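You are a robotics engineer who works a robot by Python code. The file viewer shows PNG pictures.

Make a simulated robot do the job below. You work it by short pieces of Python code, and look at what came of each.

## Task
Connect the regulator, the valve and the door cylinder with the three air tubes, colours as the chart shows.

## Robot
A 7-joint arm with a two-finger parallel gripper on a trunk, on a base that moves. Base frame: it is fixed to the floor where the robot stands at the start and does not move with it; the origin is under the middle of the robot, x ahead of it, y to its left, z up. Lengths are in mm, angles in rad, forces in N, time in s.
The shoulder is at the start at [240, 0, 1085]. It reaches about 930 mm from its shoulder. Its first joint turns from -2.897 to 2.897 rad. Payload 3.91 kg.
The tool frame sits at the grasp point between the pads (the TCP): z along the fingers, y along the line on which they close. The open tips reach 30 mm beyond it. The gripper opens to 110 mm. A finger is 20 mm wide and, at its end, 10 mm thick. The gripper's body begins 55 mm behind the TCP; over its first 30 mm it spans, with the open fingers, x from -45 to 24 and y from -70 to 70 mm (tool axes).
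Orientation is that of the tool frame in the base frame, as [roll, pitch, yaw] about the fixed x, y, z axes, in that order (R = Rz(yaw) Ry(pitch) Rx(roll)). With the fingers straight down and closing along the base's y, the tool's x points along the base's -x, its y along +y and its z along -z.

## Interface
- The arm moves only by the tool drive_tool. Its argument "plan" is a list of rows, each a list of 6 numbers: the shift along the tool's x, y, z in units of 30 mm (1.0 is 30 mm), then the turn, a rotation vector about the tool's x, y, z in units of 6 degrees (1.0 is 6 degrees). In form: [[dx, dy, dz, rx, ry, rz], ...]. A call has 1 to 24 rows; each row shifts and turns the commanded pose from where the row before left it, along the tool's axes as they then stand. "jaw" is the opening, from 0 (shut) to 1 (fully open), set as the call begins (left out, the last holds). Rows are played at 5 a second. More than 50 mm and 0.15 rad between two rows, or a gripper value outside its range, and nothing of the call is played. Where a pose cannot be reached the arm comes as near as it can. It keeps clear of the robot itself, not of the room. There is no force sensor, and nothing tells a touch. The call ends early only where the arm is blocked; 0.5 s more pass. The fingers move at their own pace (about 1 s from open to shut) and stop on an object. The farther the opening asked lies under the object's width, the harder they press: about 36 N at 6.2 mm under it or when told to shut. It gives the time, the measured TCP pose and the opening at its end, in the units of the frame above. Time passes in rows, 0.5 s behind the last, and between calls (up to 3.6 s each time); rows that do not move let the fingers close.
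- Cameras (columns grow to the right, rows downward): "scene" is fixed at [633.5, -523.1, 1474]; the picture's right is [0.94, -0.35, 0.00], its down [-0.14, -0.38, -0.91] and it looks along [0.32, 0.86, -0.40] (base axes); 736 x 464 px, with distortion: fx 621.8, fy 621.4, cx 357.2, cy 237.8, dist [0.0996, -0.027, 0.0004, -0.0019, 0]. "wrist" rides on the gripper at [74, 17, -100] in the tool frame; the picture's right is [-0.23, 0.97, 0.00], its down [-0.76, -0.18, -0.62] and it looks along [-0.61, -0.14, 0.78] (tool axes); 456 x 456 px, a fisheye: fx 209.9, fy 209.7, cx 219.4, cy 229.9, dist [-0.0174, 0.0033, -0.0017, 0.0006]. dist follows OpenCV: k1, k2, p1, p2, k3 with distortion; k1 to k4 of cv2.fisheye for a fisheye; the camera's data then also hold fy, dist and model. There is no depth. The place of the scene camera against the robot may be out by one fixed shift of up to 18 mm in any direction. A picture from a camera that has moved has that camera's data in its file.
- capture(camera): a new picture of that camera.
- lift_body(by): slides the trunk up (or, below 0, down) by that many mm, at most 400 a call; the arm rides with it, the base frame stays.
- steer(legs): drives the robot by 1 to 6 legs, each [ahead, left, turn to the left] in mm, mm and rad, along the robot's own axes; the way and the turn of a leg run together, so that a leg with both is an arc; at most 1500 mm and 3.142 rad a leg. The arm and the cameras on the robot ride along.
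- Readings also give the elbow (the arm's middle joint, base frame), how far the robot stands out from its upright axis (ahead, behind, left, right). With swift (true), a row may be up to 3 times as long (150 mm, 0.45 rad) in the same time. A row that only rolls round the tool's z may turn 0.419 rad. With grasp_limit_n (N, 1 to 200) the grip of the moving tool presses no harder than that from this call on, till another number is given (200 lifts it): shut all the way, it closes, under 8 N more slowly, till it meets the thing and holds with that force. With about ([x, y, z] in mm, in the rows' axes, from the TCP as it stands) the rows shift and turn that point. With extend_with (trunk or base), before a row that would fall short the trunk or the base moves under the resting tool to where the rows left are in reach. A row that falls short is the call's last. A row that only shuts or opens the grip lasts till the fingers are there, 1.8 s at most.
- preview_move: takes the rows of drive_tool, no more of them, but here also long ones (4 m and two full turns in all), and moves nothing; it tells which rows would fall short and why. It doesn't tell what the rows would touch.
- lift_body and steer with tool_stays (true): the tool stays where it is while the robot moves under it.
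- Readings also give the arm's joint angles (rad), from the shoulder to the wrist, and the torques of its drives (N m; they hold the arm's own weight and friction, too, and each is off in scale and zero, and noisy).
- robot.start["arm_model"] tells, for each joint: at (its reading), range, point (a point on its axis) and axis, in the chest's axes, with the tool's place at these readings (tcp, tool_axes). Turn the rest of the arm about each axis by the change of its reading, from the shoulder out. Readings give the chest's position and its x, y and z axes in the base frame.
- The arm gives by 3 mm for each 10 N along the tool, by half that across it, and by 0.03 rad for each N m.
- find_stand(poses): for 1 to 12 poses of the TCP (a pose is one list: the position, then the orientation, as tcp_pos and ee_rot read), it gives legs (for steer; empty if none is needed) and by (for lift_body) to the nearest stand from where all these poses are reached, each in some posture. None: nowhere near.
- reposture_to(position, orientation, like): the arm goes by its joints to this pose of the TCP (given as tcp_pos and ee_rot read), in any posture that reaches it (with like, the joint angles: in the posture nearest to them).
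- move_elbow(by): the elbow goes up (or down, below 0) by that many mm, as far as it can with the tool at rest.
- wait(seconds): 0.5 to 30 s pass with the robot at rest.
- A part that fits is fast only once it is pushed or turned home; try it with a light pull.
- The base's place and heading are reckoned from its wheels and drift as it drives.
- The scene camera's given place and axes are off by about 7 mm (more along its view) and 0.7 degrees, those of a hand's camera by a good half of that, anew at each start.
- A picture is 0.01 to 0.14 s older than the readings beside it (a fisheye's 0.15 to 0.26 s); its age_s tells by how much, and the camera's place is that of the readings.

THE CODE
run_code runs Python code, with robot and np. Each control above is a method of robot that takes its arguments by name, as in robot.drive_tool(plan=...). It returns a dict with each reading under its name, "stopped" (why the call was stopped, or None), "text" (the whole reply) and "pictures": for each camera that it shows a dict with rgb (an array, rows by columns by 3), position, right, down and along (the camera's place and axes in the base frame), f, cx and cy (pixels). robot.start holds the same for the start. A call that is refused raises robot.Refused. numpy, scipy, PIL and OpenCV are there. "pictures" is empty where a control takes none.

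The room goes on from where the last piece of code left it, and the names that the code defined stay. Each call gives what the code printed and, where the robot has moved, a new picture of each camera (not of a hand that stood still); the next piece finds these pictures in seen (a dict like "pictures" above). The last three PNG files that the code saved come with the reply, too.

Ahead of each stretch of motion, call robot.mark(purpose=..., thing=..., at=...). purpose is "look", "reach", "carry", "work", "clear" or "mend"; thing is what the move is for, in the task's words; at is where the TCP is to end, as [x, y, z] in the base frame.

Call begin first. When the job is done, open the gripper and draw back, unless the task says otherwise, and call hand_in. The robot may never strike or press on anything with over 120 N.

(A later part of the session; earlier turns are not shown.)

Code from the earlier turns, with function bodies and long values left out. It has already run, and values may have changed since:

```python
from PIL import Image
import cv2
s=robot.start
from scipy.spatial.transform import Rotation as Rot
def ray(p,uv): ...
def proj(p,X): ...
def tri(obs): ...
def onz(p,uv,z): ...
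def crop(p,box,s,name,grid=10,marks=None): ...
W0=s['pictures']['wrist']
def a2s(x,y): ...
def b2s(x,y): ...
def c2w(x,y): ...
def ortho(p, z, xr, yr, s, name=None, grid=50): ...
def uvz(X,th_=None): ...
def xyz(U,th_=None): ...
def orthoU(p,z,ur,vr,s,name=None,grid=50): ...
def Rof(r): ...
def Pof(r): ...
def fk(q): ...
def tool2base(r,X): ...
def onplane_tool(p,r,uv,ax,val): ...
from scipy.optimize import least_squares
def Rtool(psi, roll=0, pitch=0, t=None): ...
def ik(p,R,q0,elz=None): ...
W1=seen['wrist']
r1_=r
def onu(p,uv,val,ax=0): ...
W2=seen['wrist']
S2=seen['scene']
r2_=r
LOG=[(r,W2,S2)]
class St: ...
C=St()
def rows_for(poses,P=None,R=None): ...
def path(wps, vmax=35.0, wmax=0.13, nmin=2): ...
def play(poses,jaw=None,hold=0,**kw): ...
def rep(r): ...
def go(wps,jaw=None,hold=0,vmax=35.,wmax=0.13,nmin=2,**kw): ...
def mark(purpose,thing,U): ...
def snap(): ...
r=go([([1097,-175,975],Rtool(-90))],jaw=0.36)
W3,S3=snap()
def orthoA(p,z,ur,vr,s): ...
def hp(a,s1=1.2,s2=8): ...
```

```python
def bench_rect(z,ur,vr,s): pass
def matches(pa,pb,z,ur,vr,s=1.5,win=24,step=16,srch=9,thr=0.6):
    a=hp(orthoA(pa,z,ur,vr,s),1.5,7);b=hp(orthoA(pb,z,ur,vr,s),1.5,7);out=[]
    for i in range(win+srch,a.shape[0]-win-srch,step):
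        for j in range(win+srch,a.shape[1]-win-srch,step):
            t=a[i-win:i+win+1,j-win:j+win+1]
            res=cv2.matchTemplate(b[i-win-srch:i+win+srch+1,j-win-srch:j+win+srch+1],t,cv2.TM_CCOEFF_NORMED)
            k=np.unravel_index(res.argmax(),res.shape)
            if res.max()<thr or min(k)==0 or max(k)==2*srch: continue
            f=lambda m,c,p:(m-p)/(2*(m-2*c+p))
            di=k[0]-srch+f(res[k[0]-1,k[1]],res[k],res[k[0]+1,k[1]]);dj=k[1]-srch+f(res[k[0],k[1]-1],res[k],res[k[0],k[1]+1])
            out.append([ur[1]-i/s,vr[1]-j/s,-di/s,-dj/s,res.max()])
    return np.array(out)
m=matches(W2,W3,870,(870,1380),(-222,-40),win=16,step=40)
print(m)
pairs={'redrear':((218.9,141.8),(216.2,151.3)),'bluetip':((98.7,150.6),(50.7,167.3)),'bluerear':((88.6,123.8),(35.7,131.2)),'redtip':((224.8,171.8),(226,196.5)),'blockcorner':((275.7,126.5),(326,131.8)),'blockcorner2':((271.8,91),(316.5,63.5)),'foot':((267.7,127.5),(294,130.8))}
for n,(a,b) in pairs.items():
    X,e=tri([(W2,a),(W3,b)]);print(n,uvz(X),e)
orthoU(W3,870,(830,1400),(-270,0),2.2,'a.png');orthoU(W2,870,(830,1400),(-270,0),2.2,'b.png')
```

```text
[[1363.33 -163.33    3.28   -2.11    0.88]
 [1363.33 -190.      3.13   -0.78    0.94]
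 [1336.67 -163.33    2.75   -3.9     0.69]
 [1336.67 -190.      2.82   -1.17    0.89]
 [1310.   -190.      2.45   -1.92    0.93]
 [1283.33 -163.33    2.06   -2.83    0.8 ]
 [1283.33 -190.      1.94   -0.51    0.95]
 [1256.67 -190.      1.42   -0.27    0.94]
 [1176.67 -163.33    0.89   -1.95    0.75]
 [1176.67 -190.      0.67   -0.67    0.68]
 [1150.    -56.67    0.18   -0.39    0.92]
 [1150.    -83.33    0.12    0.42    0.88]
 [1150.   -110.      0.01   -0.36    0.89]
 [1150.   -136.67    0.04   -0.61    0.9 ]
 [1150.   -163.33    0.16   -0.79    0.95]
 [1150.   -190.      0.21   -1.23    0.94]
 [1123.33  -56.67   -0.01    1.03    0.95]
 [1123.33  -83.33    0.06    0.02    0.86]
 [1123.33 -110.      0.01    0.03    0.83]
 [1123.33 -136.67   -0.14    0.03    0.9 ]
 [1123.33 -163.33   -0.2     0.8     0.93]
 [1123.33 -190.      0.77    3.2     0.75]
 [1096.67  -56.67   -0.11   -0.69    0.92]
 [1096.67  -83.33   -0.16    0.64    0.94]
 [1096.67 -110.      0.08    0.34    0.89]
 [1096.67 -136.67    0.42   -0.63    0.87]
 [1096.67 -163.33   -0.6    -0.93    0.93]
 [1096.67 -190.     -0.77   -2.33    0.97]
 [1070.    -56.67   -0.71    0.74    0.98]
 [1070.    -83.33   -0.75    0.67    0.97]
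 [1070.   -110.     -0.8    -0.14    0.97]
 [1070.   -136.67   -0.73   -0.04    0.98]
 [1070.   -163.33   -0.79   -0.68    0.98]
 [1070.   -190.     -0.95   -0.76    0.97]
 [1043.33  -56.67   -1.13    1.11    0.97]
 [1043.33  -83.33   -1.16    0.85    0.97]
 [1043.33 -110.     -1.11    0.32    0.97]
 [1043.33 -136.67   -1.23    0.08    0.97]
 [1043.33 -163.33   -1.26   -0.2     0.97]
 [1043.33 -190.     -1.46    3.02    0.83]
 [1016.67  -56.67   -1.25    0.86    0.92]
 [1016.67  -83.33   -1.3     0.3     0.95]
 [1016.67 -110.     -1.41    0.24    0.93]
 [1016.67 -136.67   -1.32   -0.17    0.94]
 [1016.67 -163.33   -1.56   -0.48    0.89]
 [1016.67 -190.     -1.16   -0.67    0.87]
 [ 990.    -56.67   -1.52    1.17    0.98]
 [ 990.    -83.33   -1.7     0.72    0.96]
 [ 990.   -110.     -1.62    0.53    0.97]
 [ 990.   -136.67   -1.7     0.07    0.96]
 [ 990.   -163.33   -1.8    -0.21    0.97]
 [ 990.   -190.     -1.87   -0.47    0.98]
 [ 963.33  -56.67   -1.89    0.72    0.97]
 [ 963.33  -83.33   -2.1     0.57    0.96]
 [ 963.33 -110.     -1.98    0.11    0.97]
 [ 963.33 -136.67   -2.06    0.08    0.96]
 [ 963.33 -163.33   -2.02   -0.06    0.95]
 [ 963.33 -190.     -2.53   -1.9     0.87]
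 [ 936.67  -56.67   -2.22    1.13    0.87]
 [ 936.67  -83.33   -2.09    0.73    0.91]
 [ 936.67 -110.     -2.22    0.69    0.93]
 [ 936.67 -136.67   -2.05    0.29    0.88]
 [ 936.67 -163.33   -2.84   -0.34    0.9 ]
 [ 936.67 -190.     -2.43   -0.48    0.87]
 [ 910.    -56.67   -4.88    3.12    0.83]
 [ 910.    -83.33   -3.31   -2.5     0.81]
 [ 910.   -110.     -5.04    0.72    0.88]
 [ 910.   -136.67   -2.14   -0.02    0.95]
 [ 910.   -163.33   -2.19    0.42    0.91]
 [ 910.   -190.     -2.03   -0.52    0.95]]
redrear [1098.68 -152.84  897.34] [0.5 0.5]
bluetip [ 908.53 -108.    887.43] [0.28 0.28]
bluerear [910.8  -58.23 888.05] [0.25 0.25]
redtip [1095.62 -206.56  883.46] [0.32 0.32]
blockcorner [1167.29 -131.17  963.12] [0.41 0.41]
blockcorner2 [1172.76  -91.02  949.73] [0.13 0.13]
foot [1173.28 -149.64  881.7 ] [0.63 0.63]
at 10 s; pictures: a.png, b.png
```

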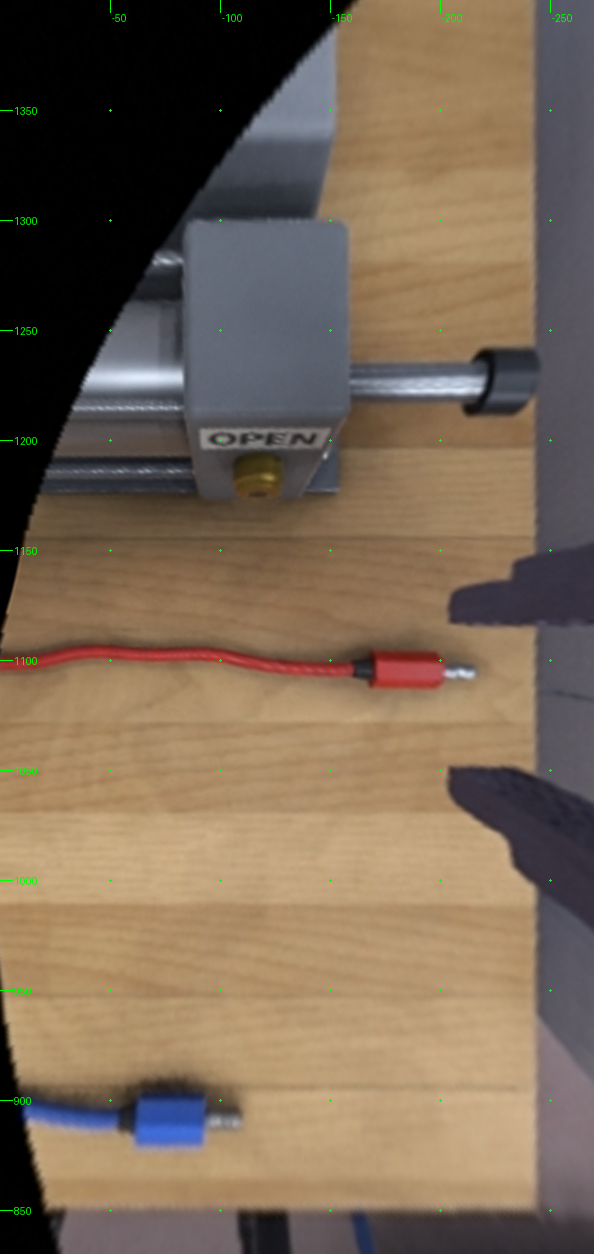

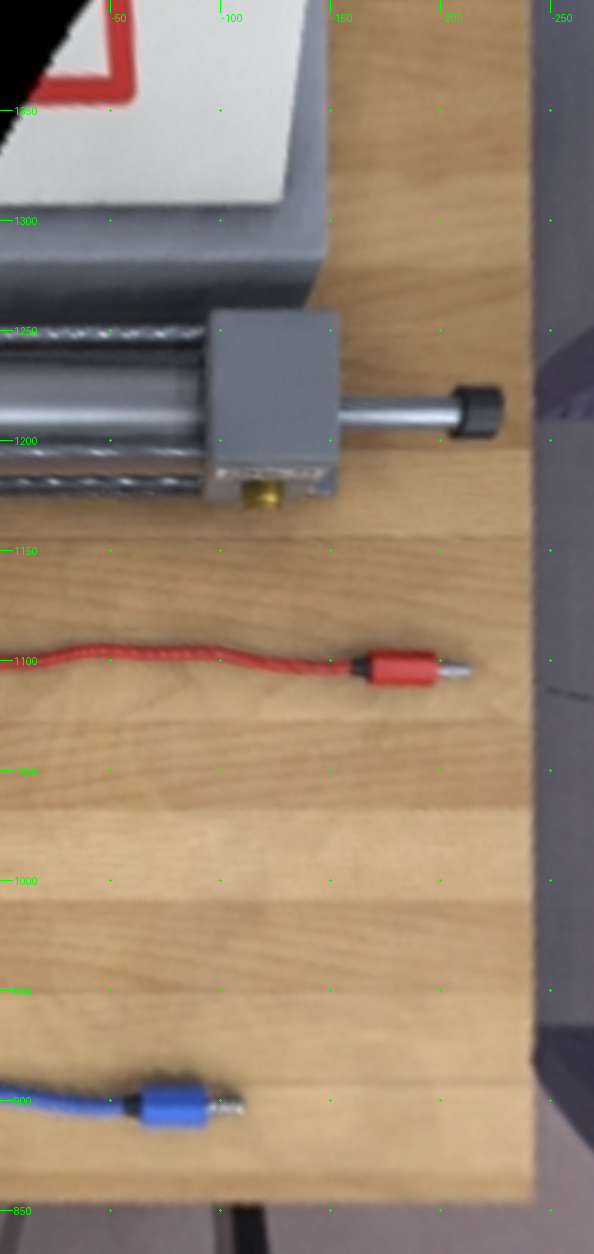

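```python
A=crop(W1,(120,195,170,245),12,'t.png',5);B=crop(W1,(280,165,330,215),12,'t.png',5)
Cc=crop(W3,(160,185,210,235),12,'t.png',5);D=crop(W3,(230,170,280,220),12,'t.png',5)
I=Image.new('RGB',(1200,1200));I.paste(A,(0,0));I.paste(B,(600,0));I.paste(Cc,(0,600));I.paste(D,(600,600));I.save('a.png')
for (r_,w_) in [(s,W0),(r1_,W1),(r2_,W2),(C.r,W3)]:
    R=Rof(r_);print(R.T@(w_['position']-Pof(r_)),np.round(R.T@w_['right'],4).tolist(),np.round(R.T@w_['along'],4).tolist())
```

```text
[ 74.19  19.5  -99.46] [-0.2273, 0.9738, 0.0003] [-0.6071, -0.1419, 0.7818]
[ 75.16  18.22 -99.55] [-0.2293, 0.9734, -0.0] [-0.6075, -0.143, 0.7813]
[ 75.02  18.02 -98.63] [-0.2297, 0.9733, -0.0005] [-0.6079, -0.143, 0.781]
[ 74.05  17.52 -99.94] [-0.2282, 0.9737, 0.0] [-0.6058, -0.1421, 0.7828]
at 10 s; pictures: t.png, a.png
```

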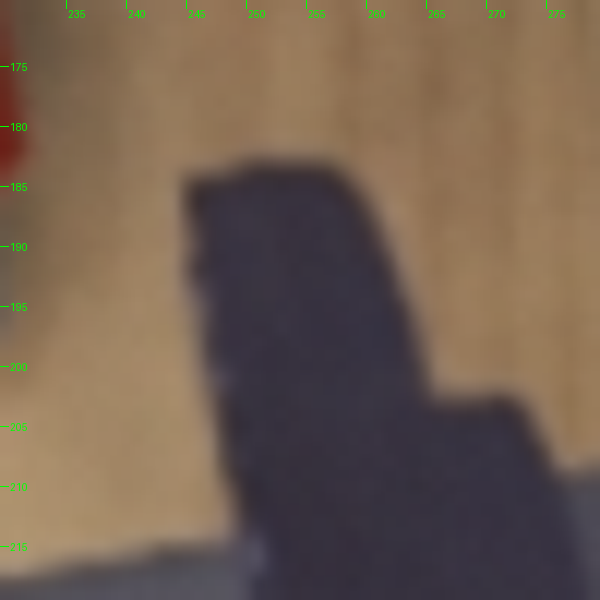

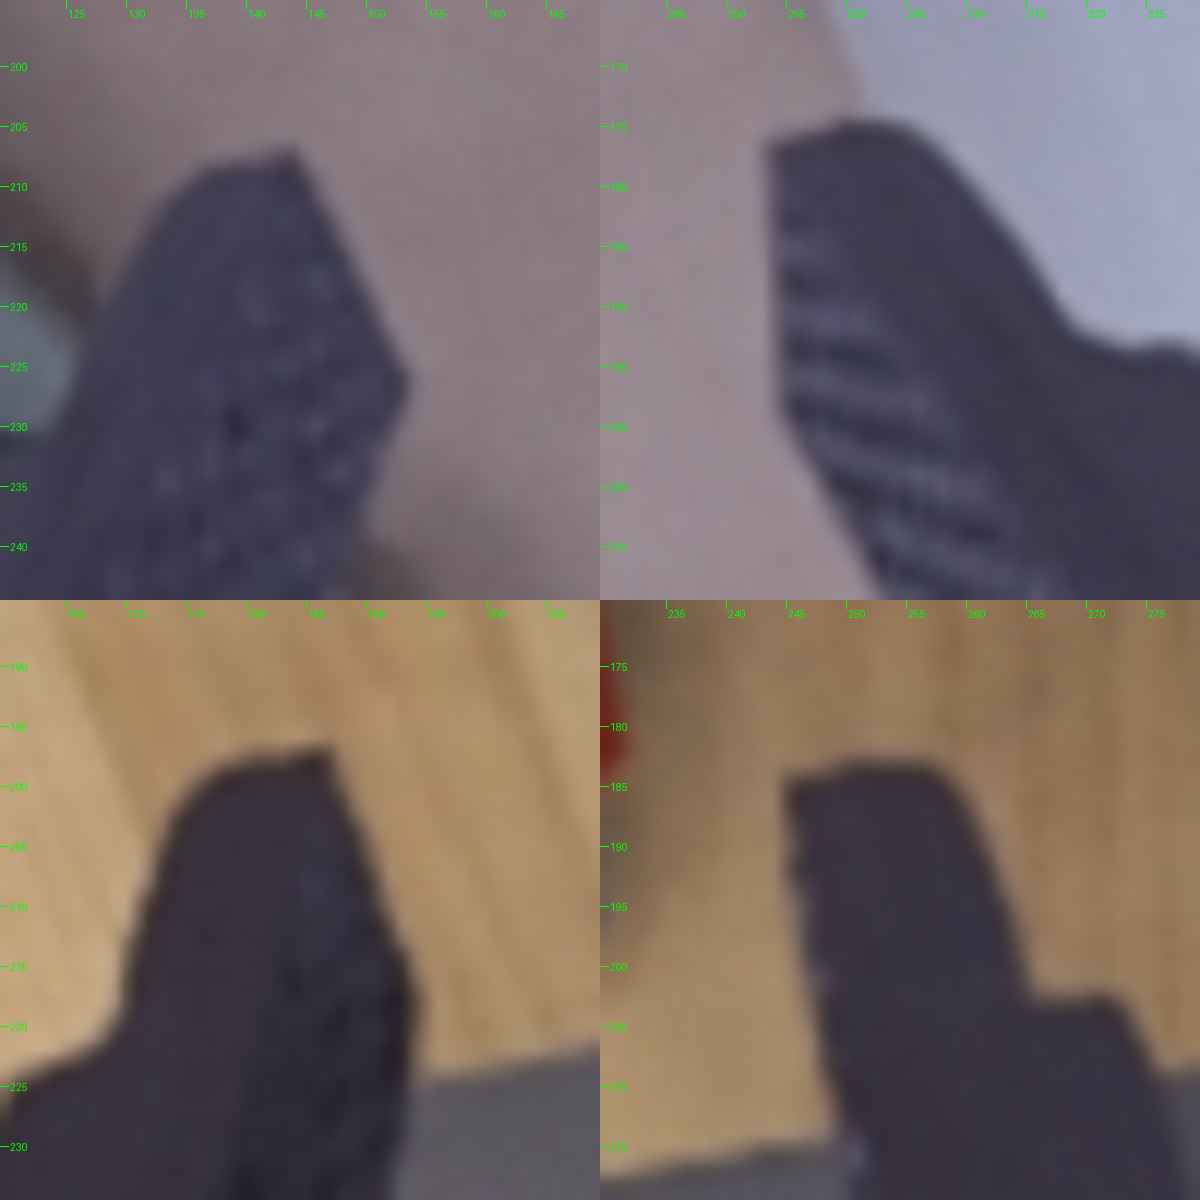

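```python
Rc0=np.array([[-0.2284,0.9736,0.0],[0,0,0],[-0.6071,-0.1424,0.7818]]);Rc0[0]/=np.linalg.norm(Rc0[0]);Rc0[2]-=Rc0[0]*(Rc0[0]@Rc0[2]);Rc0[2]/=np.linalg.norm(Rc0[2]);Rc0[1]=np.cross(Rc0[2],Rc0[0])
tc0=np.array([74.3,17.4,-99.7])
def camtool(dt=np.zeros(3),dr=np.zeros(3)):
    Rc=Rc0@Rot.from_rotvec(dr).as_matrix().T
    d=dict(W3);d.update(position=tc0+dt,right=Rc[0],down=Rc[1],along=Rc[2]);return d
obsF=[((1,-55),(144.2,206.6)),((-1,-55),(153.7,226.7)),((1,55),(293.2,176.2)),((-1,55),(294.3,198.5)),((1,-19.8),(187.2,196.3)),((-1,-19.8),(194.5,217.5)),((1,19.8),(244.6,184.2))]
def f(x):
    c=camtool(x[:3],x[3:6]);res=[]
    for (sx,y),uv in obsF: res+=list((proj(c,[sx*x[6],y+np.sign(y)*x[7],30])-uv)/0.3)
    return np.array(res+list(x[:3]/3)+list(x[3:6]/0.005)+[(x[6]-10)/1,x[7]/0.3])
o=least_squares(f,[0,0,0,0,0,0,10,0]);print(o.x[:3],np.degrees(o.x[3:6]),o.x[6:],o.fun)
print(np.sqrt(np.diag(np.linalg.inv(o.jac.T@o.jac))))
print(f(np.array([0,0,0,0,0,0,10,0]))[:14]*.3)
```

```text
[0.6  0.4  0.17] [-0.23  0.06 -0.06] [9.5  0.67] [-0.42  0.9  -0.11 -1.8   0.28 -1.19  0.35  0.99 -0.04  0.17  1.35  0.18 -1.26  0.62  0.2   0.13  0.06 -0.79  0.22 -0.2  -0.5   2.23]
[0.7  0.67 0.66 0.   0.   0.   0.11 0.17]
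[ 1.31 -1.85  1.85 -1.51  0.35 -2.12  0.46 -0.18  1.74 -2.15  2.47 -0.91 -0.28 -1.64]
at 10 s; pictures: none, as the robot has not moved
```

```python
DT=o.x[:3].copy();DR=o.x[3:6].copy();CT=camtool(DT,DR)
def toolpose(p):
    Rw=np.array([p['right'],p['down'],p['along']]).T
    R=Rot.from_matrix(Rw@Rc0).as_matrix();return p['position']-R@tc0,R
def fix(p):
    P,R=toolpose(p);d=dict(p);d.update(position=P+R@CT['position'],right=R@CT['right'],down=R@CT['down'],along=R@CT['along']);return d
def zfit(pa,pb,z0,ur,vr):
    m=matches(pa,pb,z0,ur,vr,win=16,step=20,thr=0.85)
    ca,cb=uvz(pa['position']),uvz(pb['position'])
    g=((m[:,0]-cb[0])/(cb[2]-z0)-(m[:,0]-ca[0])/(ca[2]-z0))
    o=least_squares(lambda x:m[:,2]-x[0]*g-x[1],[0,0],loss='soft_l1',f_scale=0.15)
    return z0+o.x[0],o.x[1],len(m)
print(zfit(fix(W2),fix(W3),877,(900,1380),(-215,-140)),zfit(fix(W2),fix(W3),877,(900,1165),(-215,-50)))
F3=fix(W3)
for n,uv,z in [('top rear',(218,159.3),891),('top front',(223,186.5),891),('tip',(226,196.5),884),('rear',(216.2,150),884)]: print(n,uvz(onz(F3,uv,z)))
for n,uv,z in [('L rear',(210.2,159.7),884),('R rear',(225.9,156.5),884),('L front',(216.3,184.7),884),('R front',(231.6,182),884)]: print(n,uvz(onz(F3,uv,z)))
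print(uvz(toolpose(W3)[0]),uvz(toolpose(W2)[0]))
```

```text
(np.float64(877.1662995769609), np.float64(-0.7229971056851662), 93) (np.float64(875.9649942187561), np.float64(-0.7912879170529766), 162)
top rear [1098.68 -161.45  891.  ]
top front [1096.86 -189.75  891.  ]
tip [1096.66 -205.2   884.  ]
rear [1098.67 -154.36  884.  ]
L rear [1090.91 -162.46  884.  ]
R rear [1105.93 -162.73  884.  ]
L front [1090.17 -189.68  884.  ]
R front [1105.62 -190.22  884.  ]
[1095.72 -174.98  973.41] [1099.02 -153.83 1090.22]
at 10 s; pictures: none, as the robot has not moved
```

```python
off=uvz(toolpose(W3)[0]-C.P);print(off)
r=go([(np.array([1098.2,-175.3,910.5])-off,Rtool(-91.3))],vmax=22)
W4,S4=snap();F4=fix(W4)
print(uvz(toolpose(W4)[0]),uvz(toolpose(W4)[0]-C.P))
print(zfit(fix(W2),F4,877,(950,1165),(-215,-90)),zfit(fix(W3),F4,877,(950,1165),(-215,-90)))
crop(W4,(160,150,280,260),10,'a.png');crop(S4,(440,320,530,400),12,'b.png')
```

```text
[-1.28  0.02 -1.59]
t 11.2 tcp [1100.32 -174.71  910.  ] meas-cmd [ 0.84  0.6  -2.09] rot [ 0.11 -0.15  0.05] w 39.5 q [-0.51  1.63  1.55  1.76 -1.63 -1.58  0.34] elbow [ 955.  157. 1107.] tq [-0.71 15.8  -9.09  1.24 -0.1   0.08 -0.06]
log 2
[1100.38 -175.14  909.41] [ 0.9   0.18 -2.69]
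(np.float64(876.8429128988322), np.float64(-1.220922202310023), 58) (np.float64(877.697187163369), np.float64(-0.292470557806929), 71)
at 11 s; pictures: scene, wrist, a.png, b.png
```

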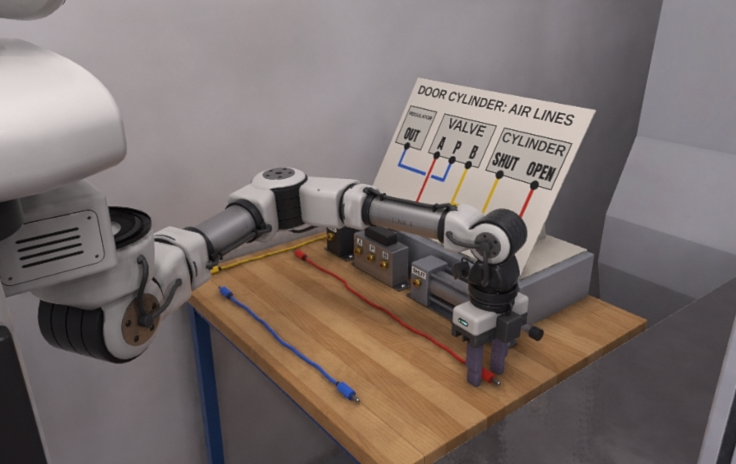

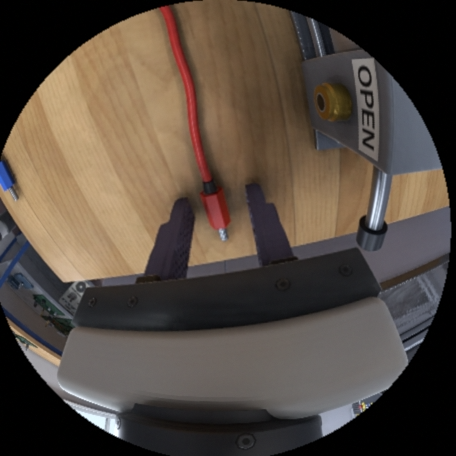

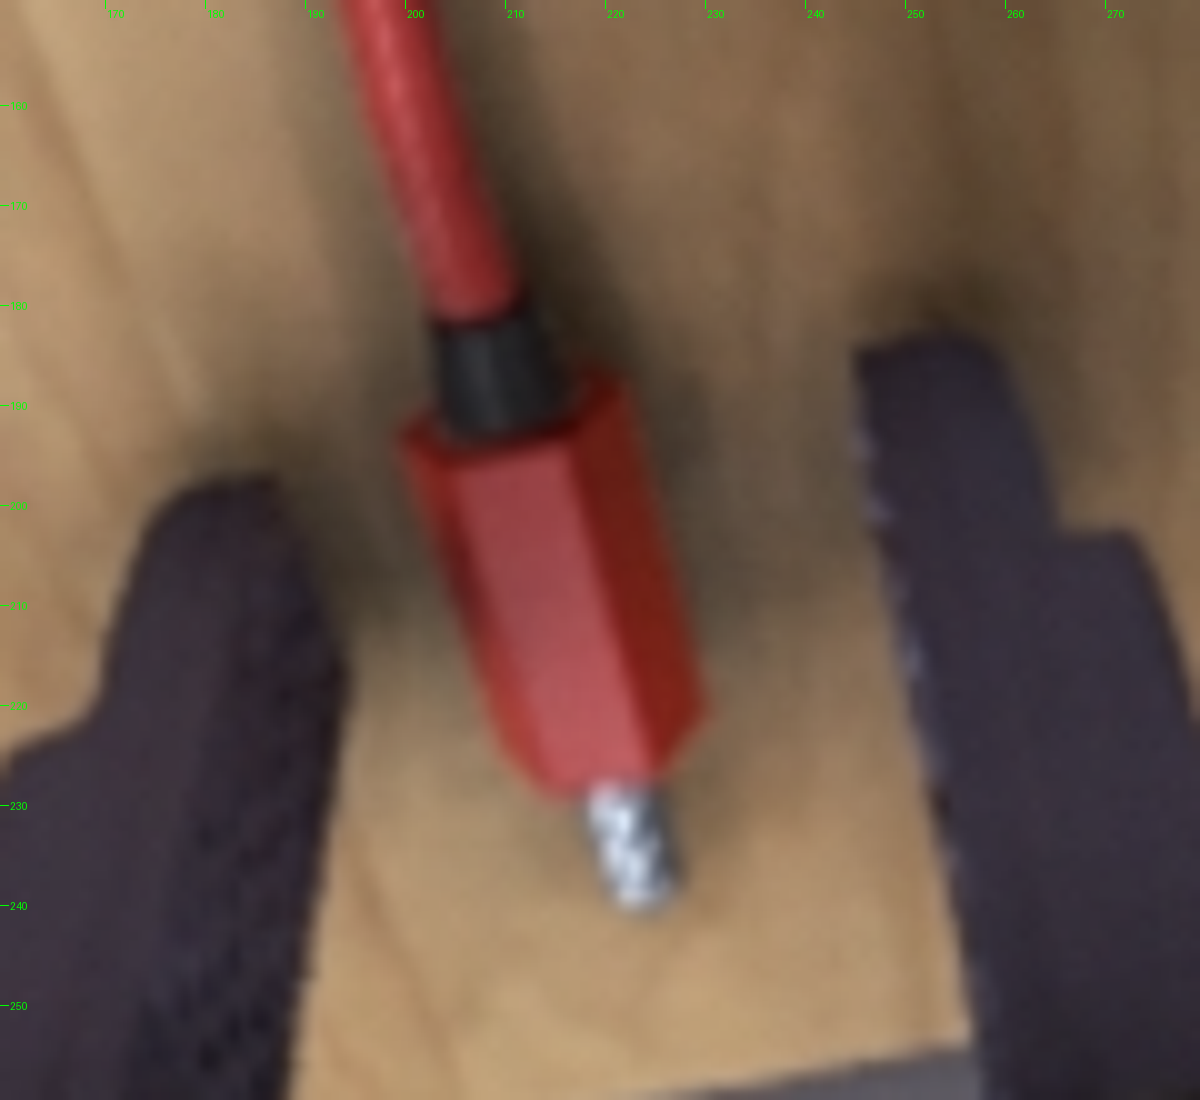

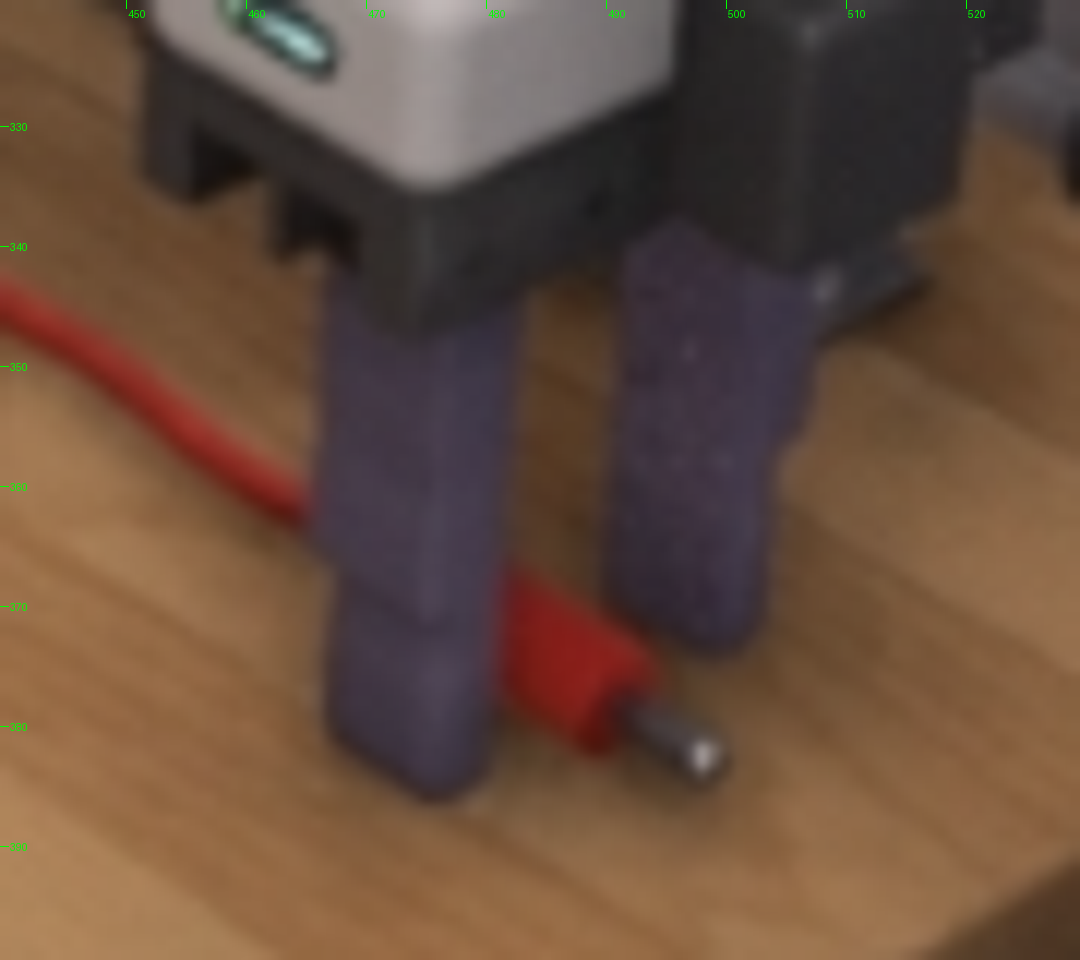

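```python
V4=[((0,120),(204.8,196.3)),((0,60),(216.3,194)),((1,120),(214.3,229.3)),((1,60),(224.5,227.3)),((0,180),(199.2,193.3)),((0,0),(222,188.5)),((1,180),(209.6,224.3)),((1,0),(230.6,220.3))]
V3=[((0,180),(210.2,159.7)),((0,0),(225.9,156.5)),((1,180),(216.3,184.7)),((1,0),(231.6,182))]
def hexpt(x,e,a):
    c=x[:3];ps=np.radians(x[3]);d=np.array([np.cos(ps),np.sin(ps),0]);l=np.array([-d[1],d[0],0]);a=np.radians(a)
    return c+d*(e-.5)*x[4]+x[5]*(np.cos(a)*l+np.sin(a)*np.array([0,0,1]))
def f(x):
    res=[]
    for (e,a),uv in V4: res+=list(proj(F4,xyz(hexpt(x,e,a)))-uv)
    res.append((x[2]-x[5]*.866-877)*3)
    return res
o2=least_squares(f,[1098,-176,884,-91,28,8]);print(o2.x,o2.fun)
print(uvz(toolpose(W4)[0]),np.degrees(Rot.from_matrix(toolpose(W4)[1]@Rtool(-90).T).as_rotvec()))
print(uvz(onz(F4,(223.6,238),884)))
crop(W4,(300,60,390,160),12,'a.png',5)
```

```text
[1097.87 -176.59  883.79  -91.52   27.35    7.84] [-0.35  0.37 -0.02  0.24  0.11 -0.22  0.6  -0.16  0.24 -0.35  0.1  -0.26 -0.16  0.09 -0.52  0.27  0.  ]
[1100.38 -175.14  909.41] [ 0.07  0.01 -1.19]
[1096.79 -205.53  884.  ]
at 11 s; pictures: a.png
```

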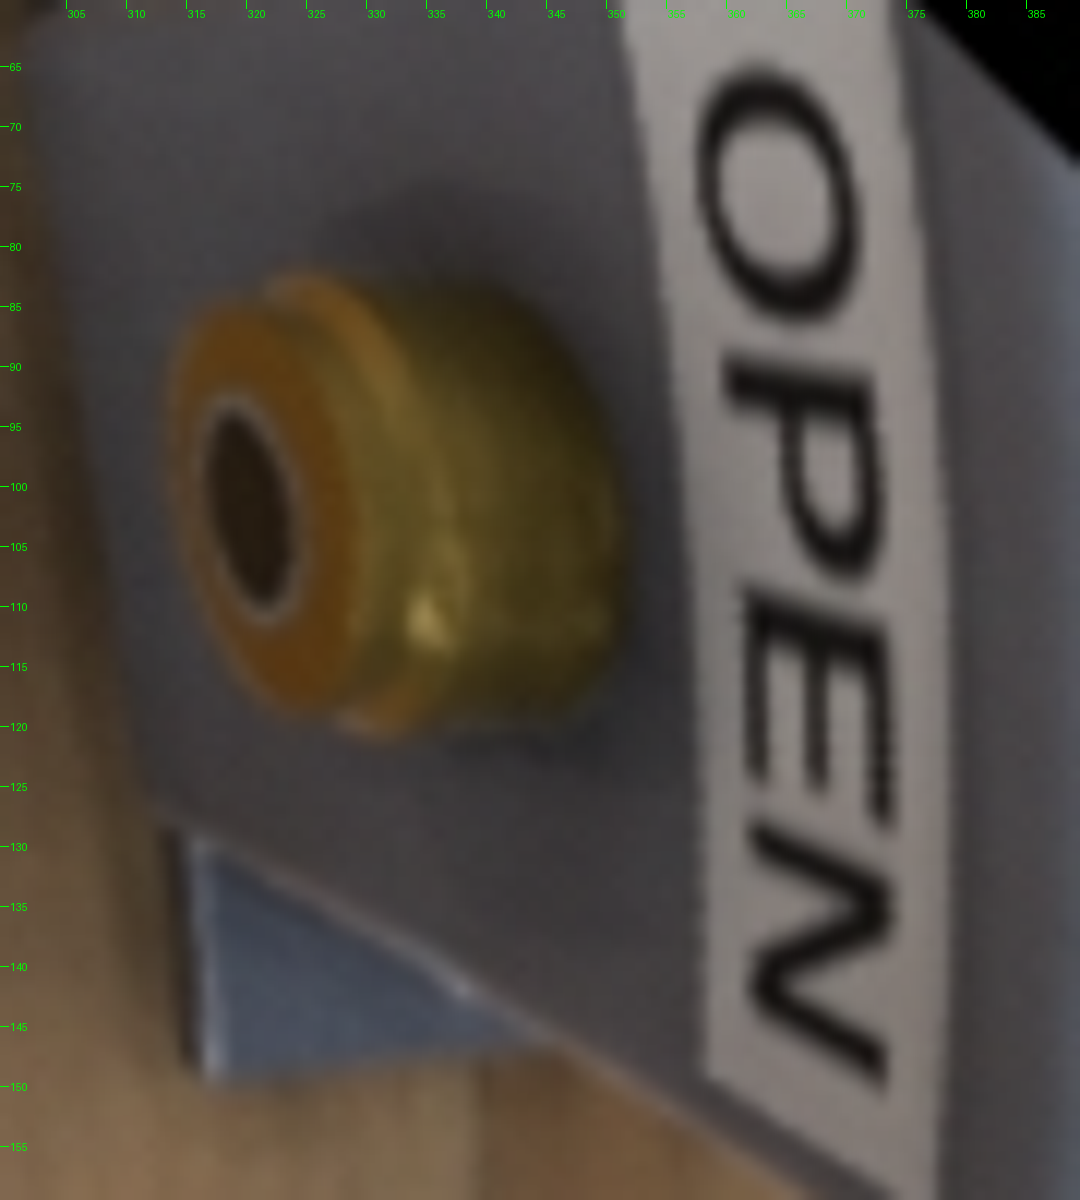

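```python
X,e=tri([(F3,(287.7,96.0)),(F4,(320.1,102.0))]);print('OPEN',uvz(X),e)
r=play([(C.P+xyz([-2.2,0,-0.5]),C.R)],jaw=0.0,hold=4)
W5,S5=snap();crop(W5,(160,150,280,260),10,'a.png');print(uvz(toolpose(W5)[0]))
```

```text
OPEN [1159.84 -111.67  924.02] [0.17 0.17]
t 12.2 tcp [1096.77 -174.34  909.8 ] meas-cmd [-0.51  0.98 -1.79] rot [ 0.11 -0.04  0.05] w 14.3 q [-0.51  1.63  1.55  1.77 -1.63 -1.58  0.33] elbow [ 954.  157. 1109.] tq [-0.16 16.13 -9.58  0.79 -0.01  0.02 -0.03]
log 3
[1098.3  -173.76  909.53]
at 12 s; pictures: scene, wrist, a.png
```

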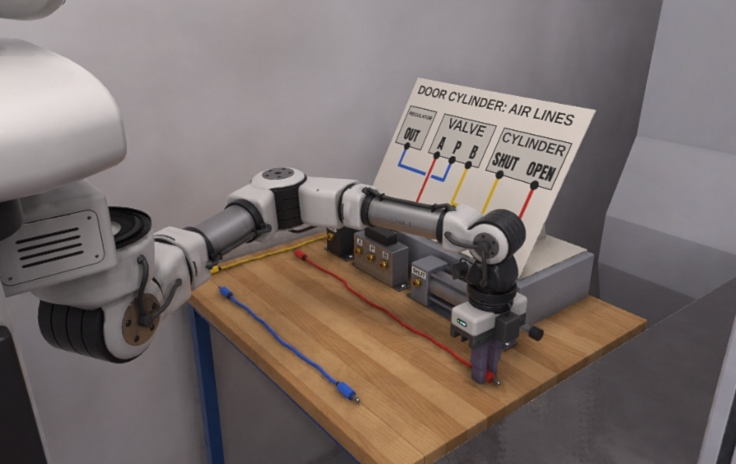

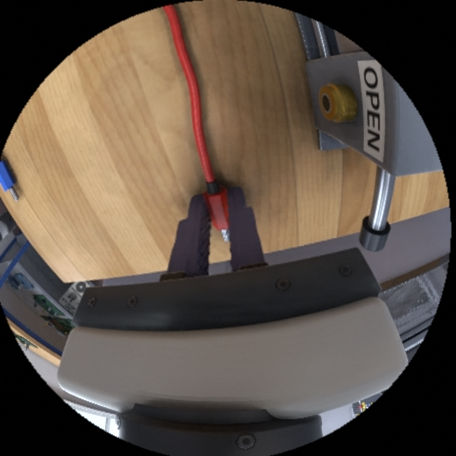

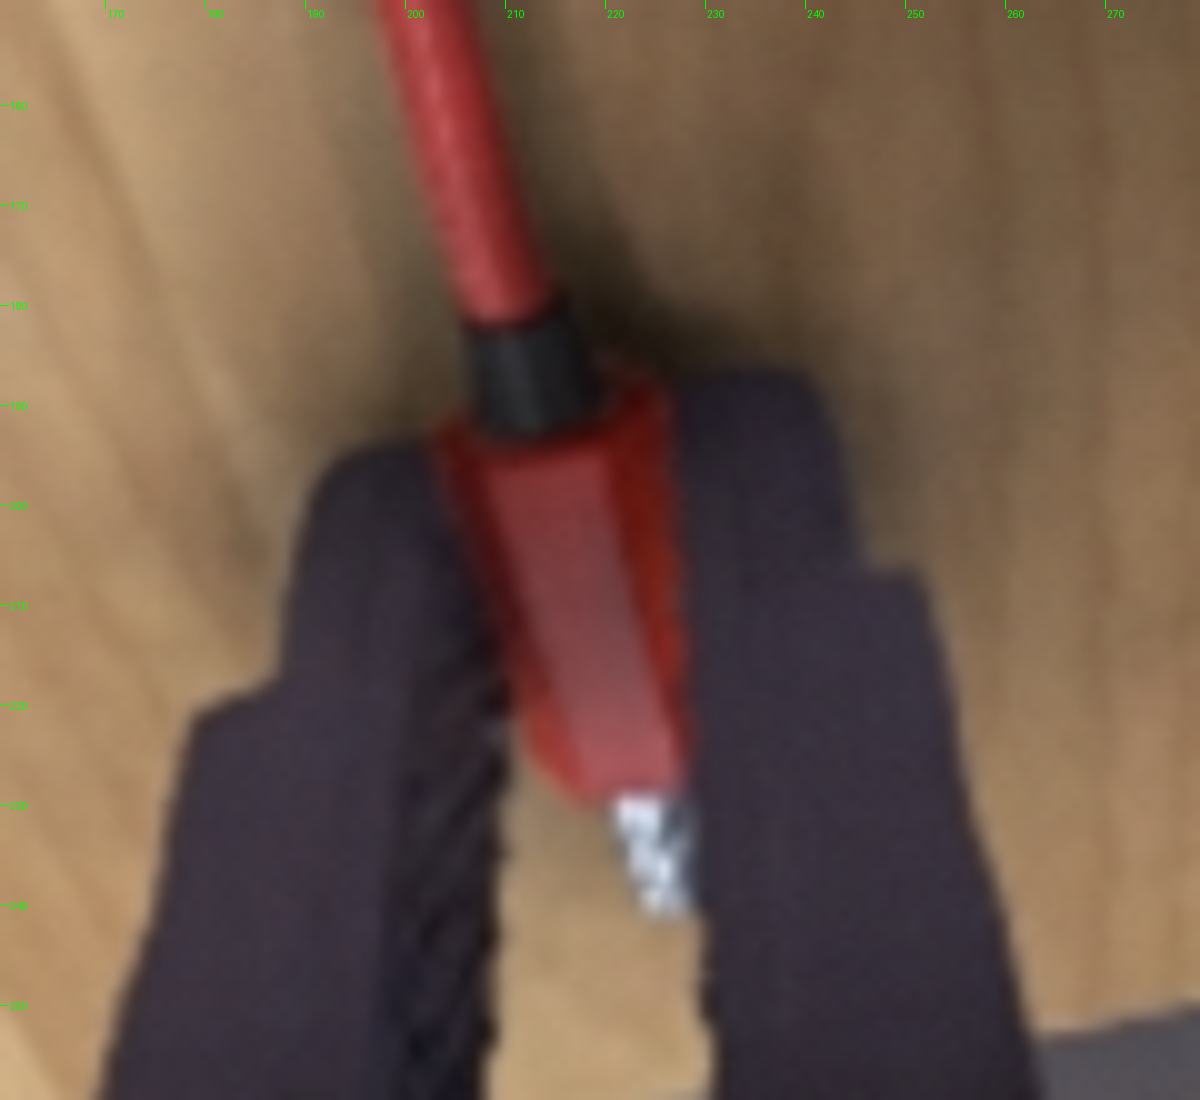

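```python
mark("carry","red air tube to cylinder port OPEN",[1144,-112,949])
off=np.array([0,0.5,-1.9])
r=go([(np.array([1094,-170,932.]),Rtool(-82)),(np.array([1088,-140,951.]),Rtool(-35)),(np.array([1113,-111.7,949.4])-off,Rtool(0))])
W6,S6=snap();F6=fix(W6);print(uvz(toolpose(W6)[0]))
crop(W6,(170,170,290,290),10,'a.png',marks=proj(F6,xyz([1159.84,-111.67,924.02])));crop(S6,(430,290,520,370),12,'b.png')
```

```text
t 15.4 tcp [1113.26 -112.34  950.9 ] meas-cmd [ 0.26 -0.14 -0.4 ] rot [-0.21  0.11  0.04] w 14.3 q [-0.65  1.74  1.54  1.77 -1.75 -1.57 -1.12] elbow [ 926.  199. 1152.] tq [-0.77 16.08 -9.62  0.23 -0.02 -0.01 -0.11]
log 4
[1115.54 -112.37  950.13]
at 16 s; pictures: scene, wrist, a.png, b.png
```

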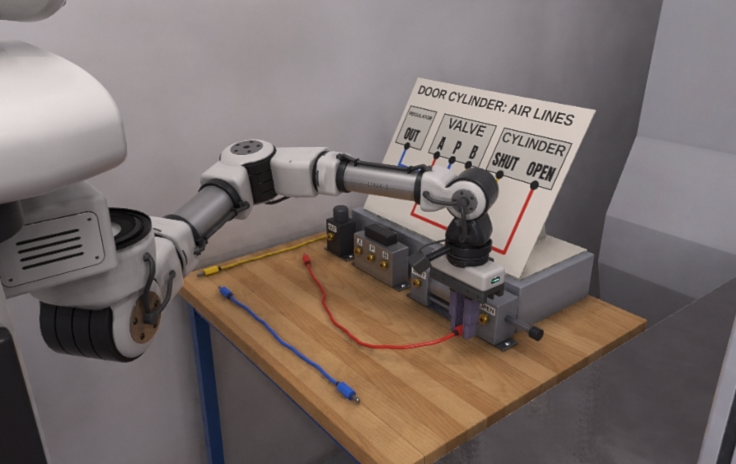

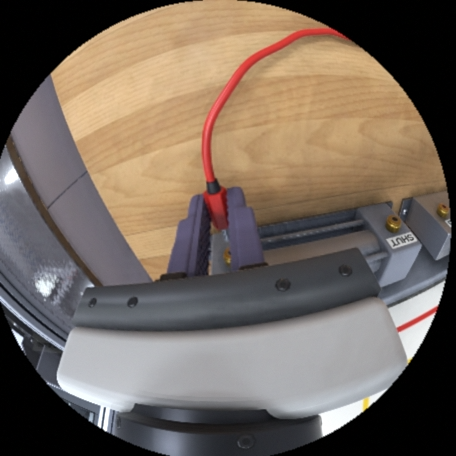

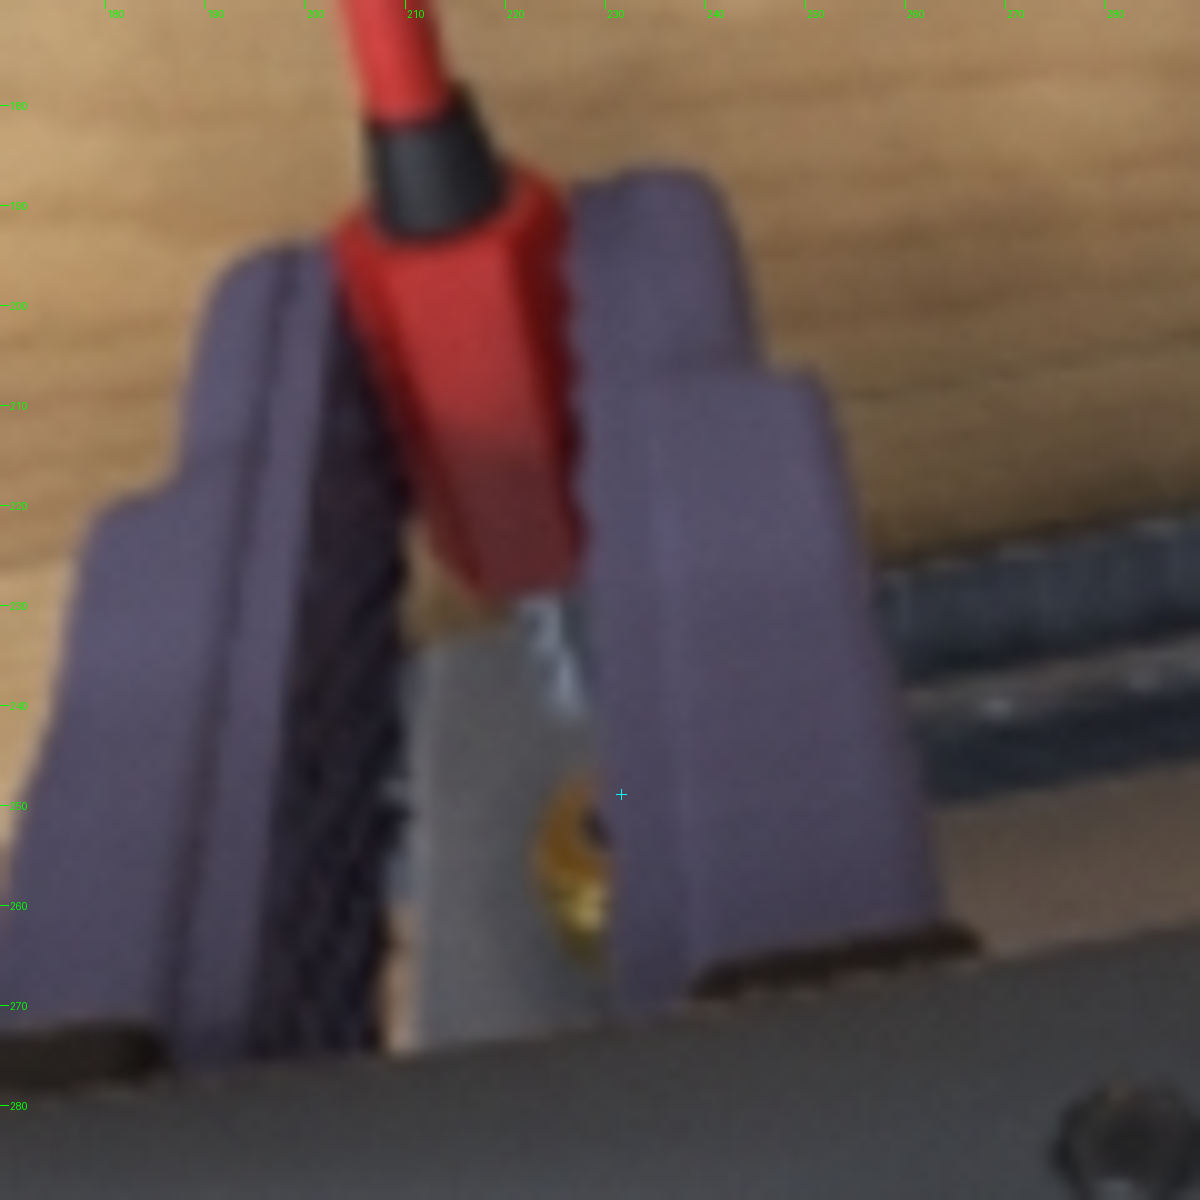

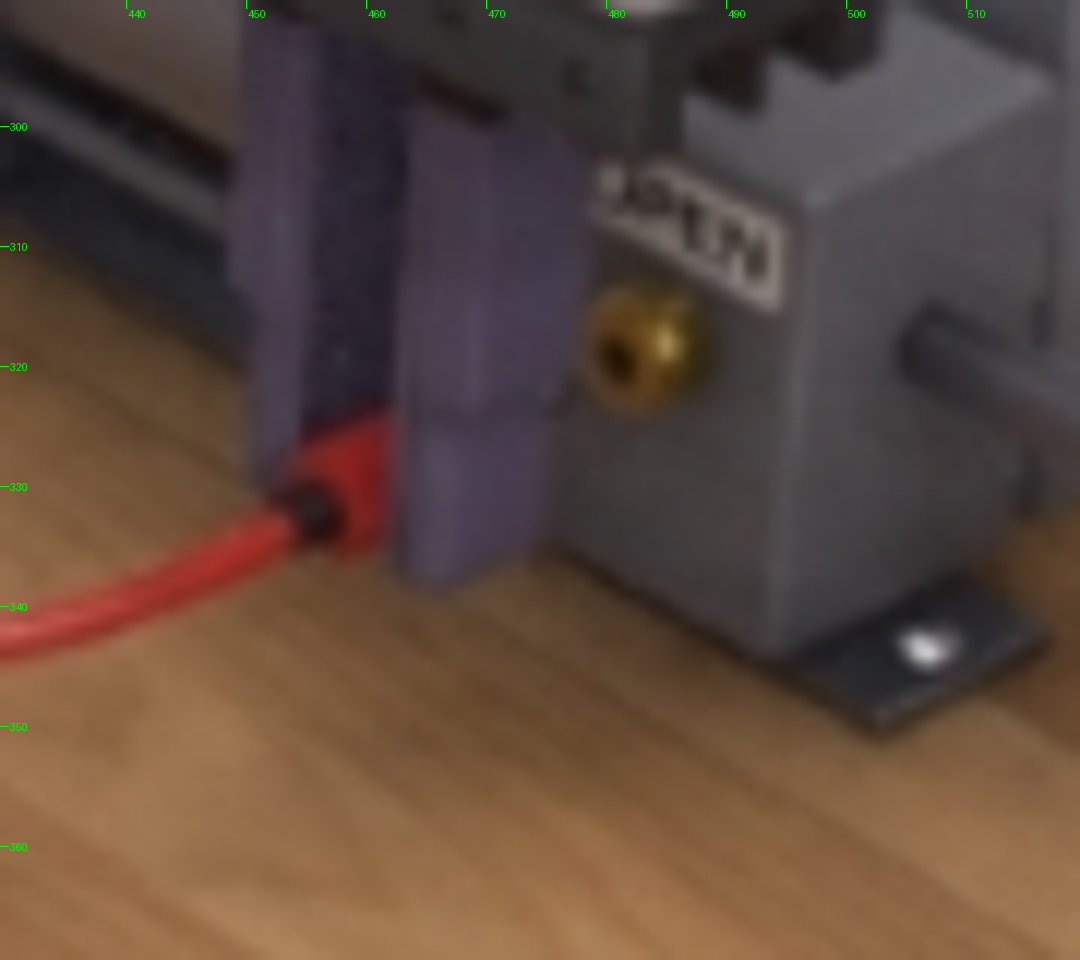

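```python
ZT=877.
def woodmask(a):
    a=cv2.GaussianBlur(a.astype(np.float32),(0,0),1);R,G,B=a[...,0],a[...,1],a[...,2]
    return (R>60)&(G/(R+1)>0.66)&(G/(R+1)<0.9)&(B/(R+1)>0.33)&(B/(R+1)<0.74)&(B<G*0.87)
UR,VR,SC=(865,1172),(-230,440),1.5
_oc={}
def oview(i):
    if i not in _oc:
        p=fix(LOG[i][1]);a=orthoA(p,ZT,UR,VR,SC)
        us=np.arange(UR[1],UR[0],-1/SC);vs=np.arange(VR[1],VR[0],-1/SC);X,Y=np.meshgrid(us,vs,indexing='ij')
        uv=proj(p,xyz(np.stack([X.ravel(),Y.ravel(),np.full(X.size,ZT)],1))).reshape(X.shape+(2,))
        m=woodmask(a)&(np.hypot(uv[...,0]-227.5,uv[...,1]-227.5)<220)
        g=np.log(a.astype(np.float32).mean(2)+5)
        _oc[i]=(p,cv2.GaussianBlur(g,(0,0),1.6)-cv2.GaussianBlur(g,(0,0),5),cv2.erode(m.astype(np.uint8),np.ones((11,11),np.uint8)))
    return _oc[i]
_mc={}
def pairm(i,j,win=18,step=20,srch=8,thr=0.8):
    if (i,j) in _mc:return _mc[(i,j)]
    pa,a,ma=oview(i);pb,b,mb=oview(j);mm=ma&mb;out=[]
    for y in range(win+srch,a.shape[0]-win-srch,step):
        for x in range(win+srch,a.shape[1]-win-srch,step):
            if mm[y-win:y+win+1,x-win:x+win+1].min()==0: continue
            res=cv2.matchTemplate(b[y-win-srch:y+win+srch+1,x-win-srch:x+win+srch+1],a[y-win:y+win+1,x-win:x+win+1],cv2.TM_CCOEFF_NORMED)
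            k=np.unravel_index(res.argmax(),res.shape)
            if res.max()<thr or min(k)==0 or max(k)==2*srch: continue
            n=res[k[0]-1:k[0]+2,k[1]-1:k[1]+2].astype(float)
            g=np.array([n[2,1]-n[0,1],n[1,2]-n[1,0]])/2
            H=-np.array([[n[2,1]-2*n[1,1]+n[0,1],(n[2,2]+n[0,0]-n[0,2]-n[2,0])/4],[(n[2,2]+n[0,0]-n[0,2]-n[2,0])/4,n[1,2]-2*n[1,1]+n[1,0]]])
            if np.linalg.eigvalsh(H).min()<=1e-4: continue
            d=np.linalg.solve(H,g)
            if np.abs(d).max()>1.5: continue
            d=d+np.array(k)-srch
            A=np.array([UR[1]-y/SC,VR[1]-x/SC,ZT]);B=A-np.array([d[0],d[1],0])/SC
            L=np.linalg.cholesky(H*SC*SC/(1.02-res.max())*2).T
            out.append((A,B,L))
    _mc[(i,j)]=(np.array([o[0] for o in out]),np.array([o[1] for o in out]),np.array([o[2] for o in out])) if len(out)>=4 else None
    return _mc[(i,j)]
def BA(views,pts,verbose=True,extra=None):
    # pts: name -> list of (view, uv, sigma_px); bench coordinates
    n=len(views);idx={v:k for k,v in enumerate(views)};names=list(pts)
    cams={v:uvz(oview(v)[0]['position']) for v in views}
    pr=[(a,b,pairm(a,b)) for a in views for b in views if a<b];pr=[p for p in pr if p[2] is not None]
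    rays={nm:[(v,uvz(ray(oview(v)[0],uv)[1]),sg) for v,uv,sg in pts[nm]] for nm in names}
    X0=[]
    for nm in names:
        ob=[(oview(v)[0],uv) for v,uv,sg in pts[nm]]
        X0+=list(uvz(tri(ob)[0]) if len(ob)>1 else onu(ob[0][0],ob[0][1],1161))
    def f(x):
        ps=x[1:1+6*n].reshape(n,6);zt=x[0];Xs=x[1+6*n:].reshape(-1,3)
        Rs=Rot.from_rotvec(ps[:,3:]/1000).as_matrix();res=[(ps[:,:3]/0.7).ravel(),(ps[:,3:]/2.0).ravel()]
        def pl(v,A):
            k=idx[v];d=(A-cams[v])@Rs[k].T;c=cams[v]+ps[k,:3];return (c+d*((zt-c[2])/d[:,2:3]))[:,:2]
        for a,b,(A,B,L) in pr:
            e=np.einsum('nij,nj->ni',L,pl(a,A)-pl(b,B)).ravel();res.append(np.sign(e)*np.sqrt(2*(np.sqrt(1+e*e)-1)))
        for nm,X in zip(names,Xs):
            for v,d,sg in rays[nm]:
                k=idx[v];q=X-cams[v]-ps[k,:3];res.append(np.cross(q/np.linalg.norm(q),Rs[k]@d)*210/sg)
        if extra: res.append(np.array(extra(dict(zip(names,Xs)),zt)))
        return np.concatenate(res)
    o=least_squares(f,np.array([ZT]+[0]*(6*n)+X0,float))
    ps=o.x[1:1+6*n].reshape(n,6);out={'zt':o.x[0],'pts':dict(zip(names,o.x[1+6*n:].reshape(-1,3))),'cam':{},'tool':{}}
    for v in views:
        k=idx[v];p=dict(oview(v)[0]);dR=Rot.from_rotvec(xyz(ps[k,3:])/1000).as_matrix()
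        p.update(position=p['position']+xyz(ps[k,:3]),right=dR@p['right'],down=dR@p['down'],along=dR@p['along']);out['cam'][v]=p
        Rw=np.array([p['right'],p['down'],p['along']]).T;R=Rw@np.array([CT['right'],CT['down'],CT['along']]);R=Rot.from_matrix(R).as_matrix()
        out['tool'][v]=(p['position']-R@CT['position'],R)
    if verbose:
        print('zt',round(o.x[0],2),'rms',np.sqrt(np.mean(o.fun**2)).round(2),'pairs',[(a,b,len(m[0])) for a,b,m in pr][-12:])
        for v in views[-6:]: print(v,ps[idx[v]],'tcp',uvz(out['tool'][v][0]))
        for nm in names: print(nm,out['pts'][nm])
    return out
PTS={'OPEN':[(1,(287.7,96.0),.4),(2,(320.1,102.0),.25),(4,(231.6,251.1),.7)]}
A=crop(W5,(310,85,345,120),16,'t.png',5);B=crop(W6,(215,235,250,270),16,'t.png',5);D=crop(W6,(375,205,410,240),16,'t.png',5);E=crop(W6,(421,195,456,230),16,'t.png',5)
I=Image.new('RGB',(1120,1120));I.paste(A,(0,0));I.paste(B,(560,0));I.paste(D,(0,560));I.paste(E,(560,560));I.save('a.png')
ba=BA([0,1,2,3,4],PTS)
```

```text
zt 879.18 rms 0.25 pairs [(0, 1, 189), (0, 2, 126), (0, 3, 150), (0, 4, 112), (1, 2, 130), (1, 3, 150), (1, 4, 61), (2, 3, 131), (2, 4, 36), (3, 4, 49)]
0 [-1.41 -0.3  -0.69  1.12 -2.75 -0.62] tcp [1097.83 -154.   1089.4 ]
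1 [0.64 0.53 0.42 0.67 1.92 0.91] tcp [1096.24 -174.41  973.81]
2 [ 0.77 -0.01  0.7   1.99  1.94 -0.15] tcp [1100.94 -174.95  910.  ]
3 [ 0.66 -0.97 -0.13  1.03  1.87  0.42] tcp [1098.81 -174.63  909.35]
4 [-0.66  0.75 -0.29 -4.96 -0.73 -0.3 ] tcp [1114.94 -112.14  949.99]
OPEN [1159.66 -111.14  926.33]
at 16 s; pictures: t.png, a.png
```

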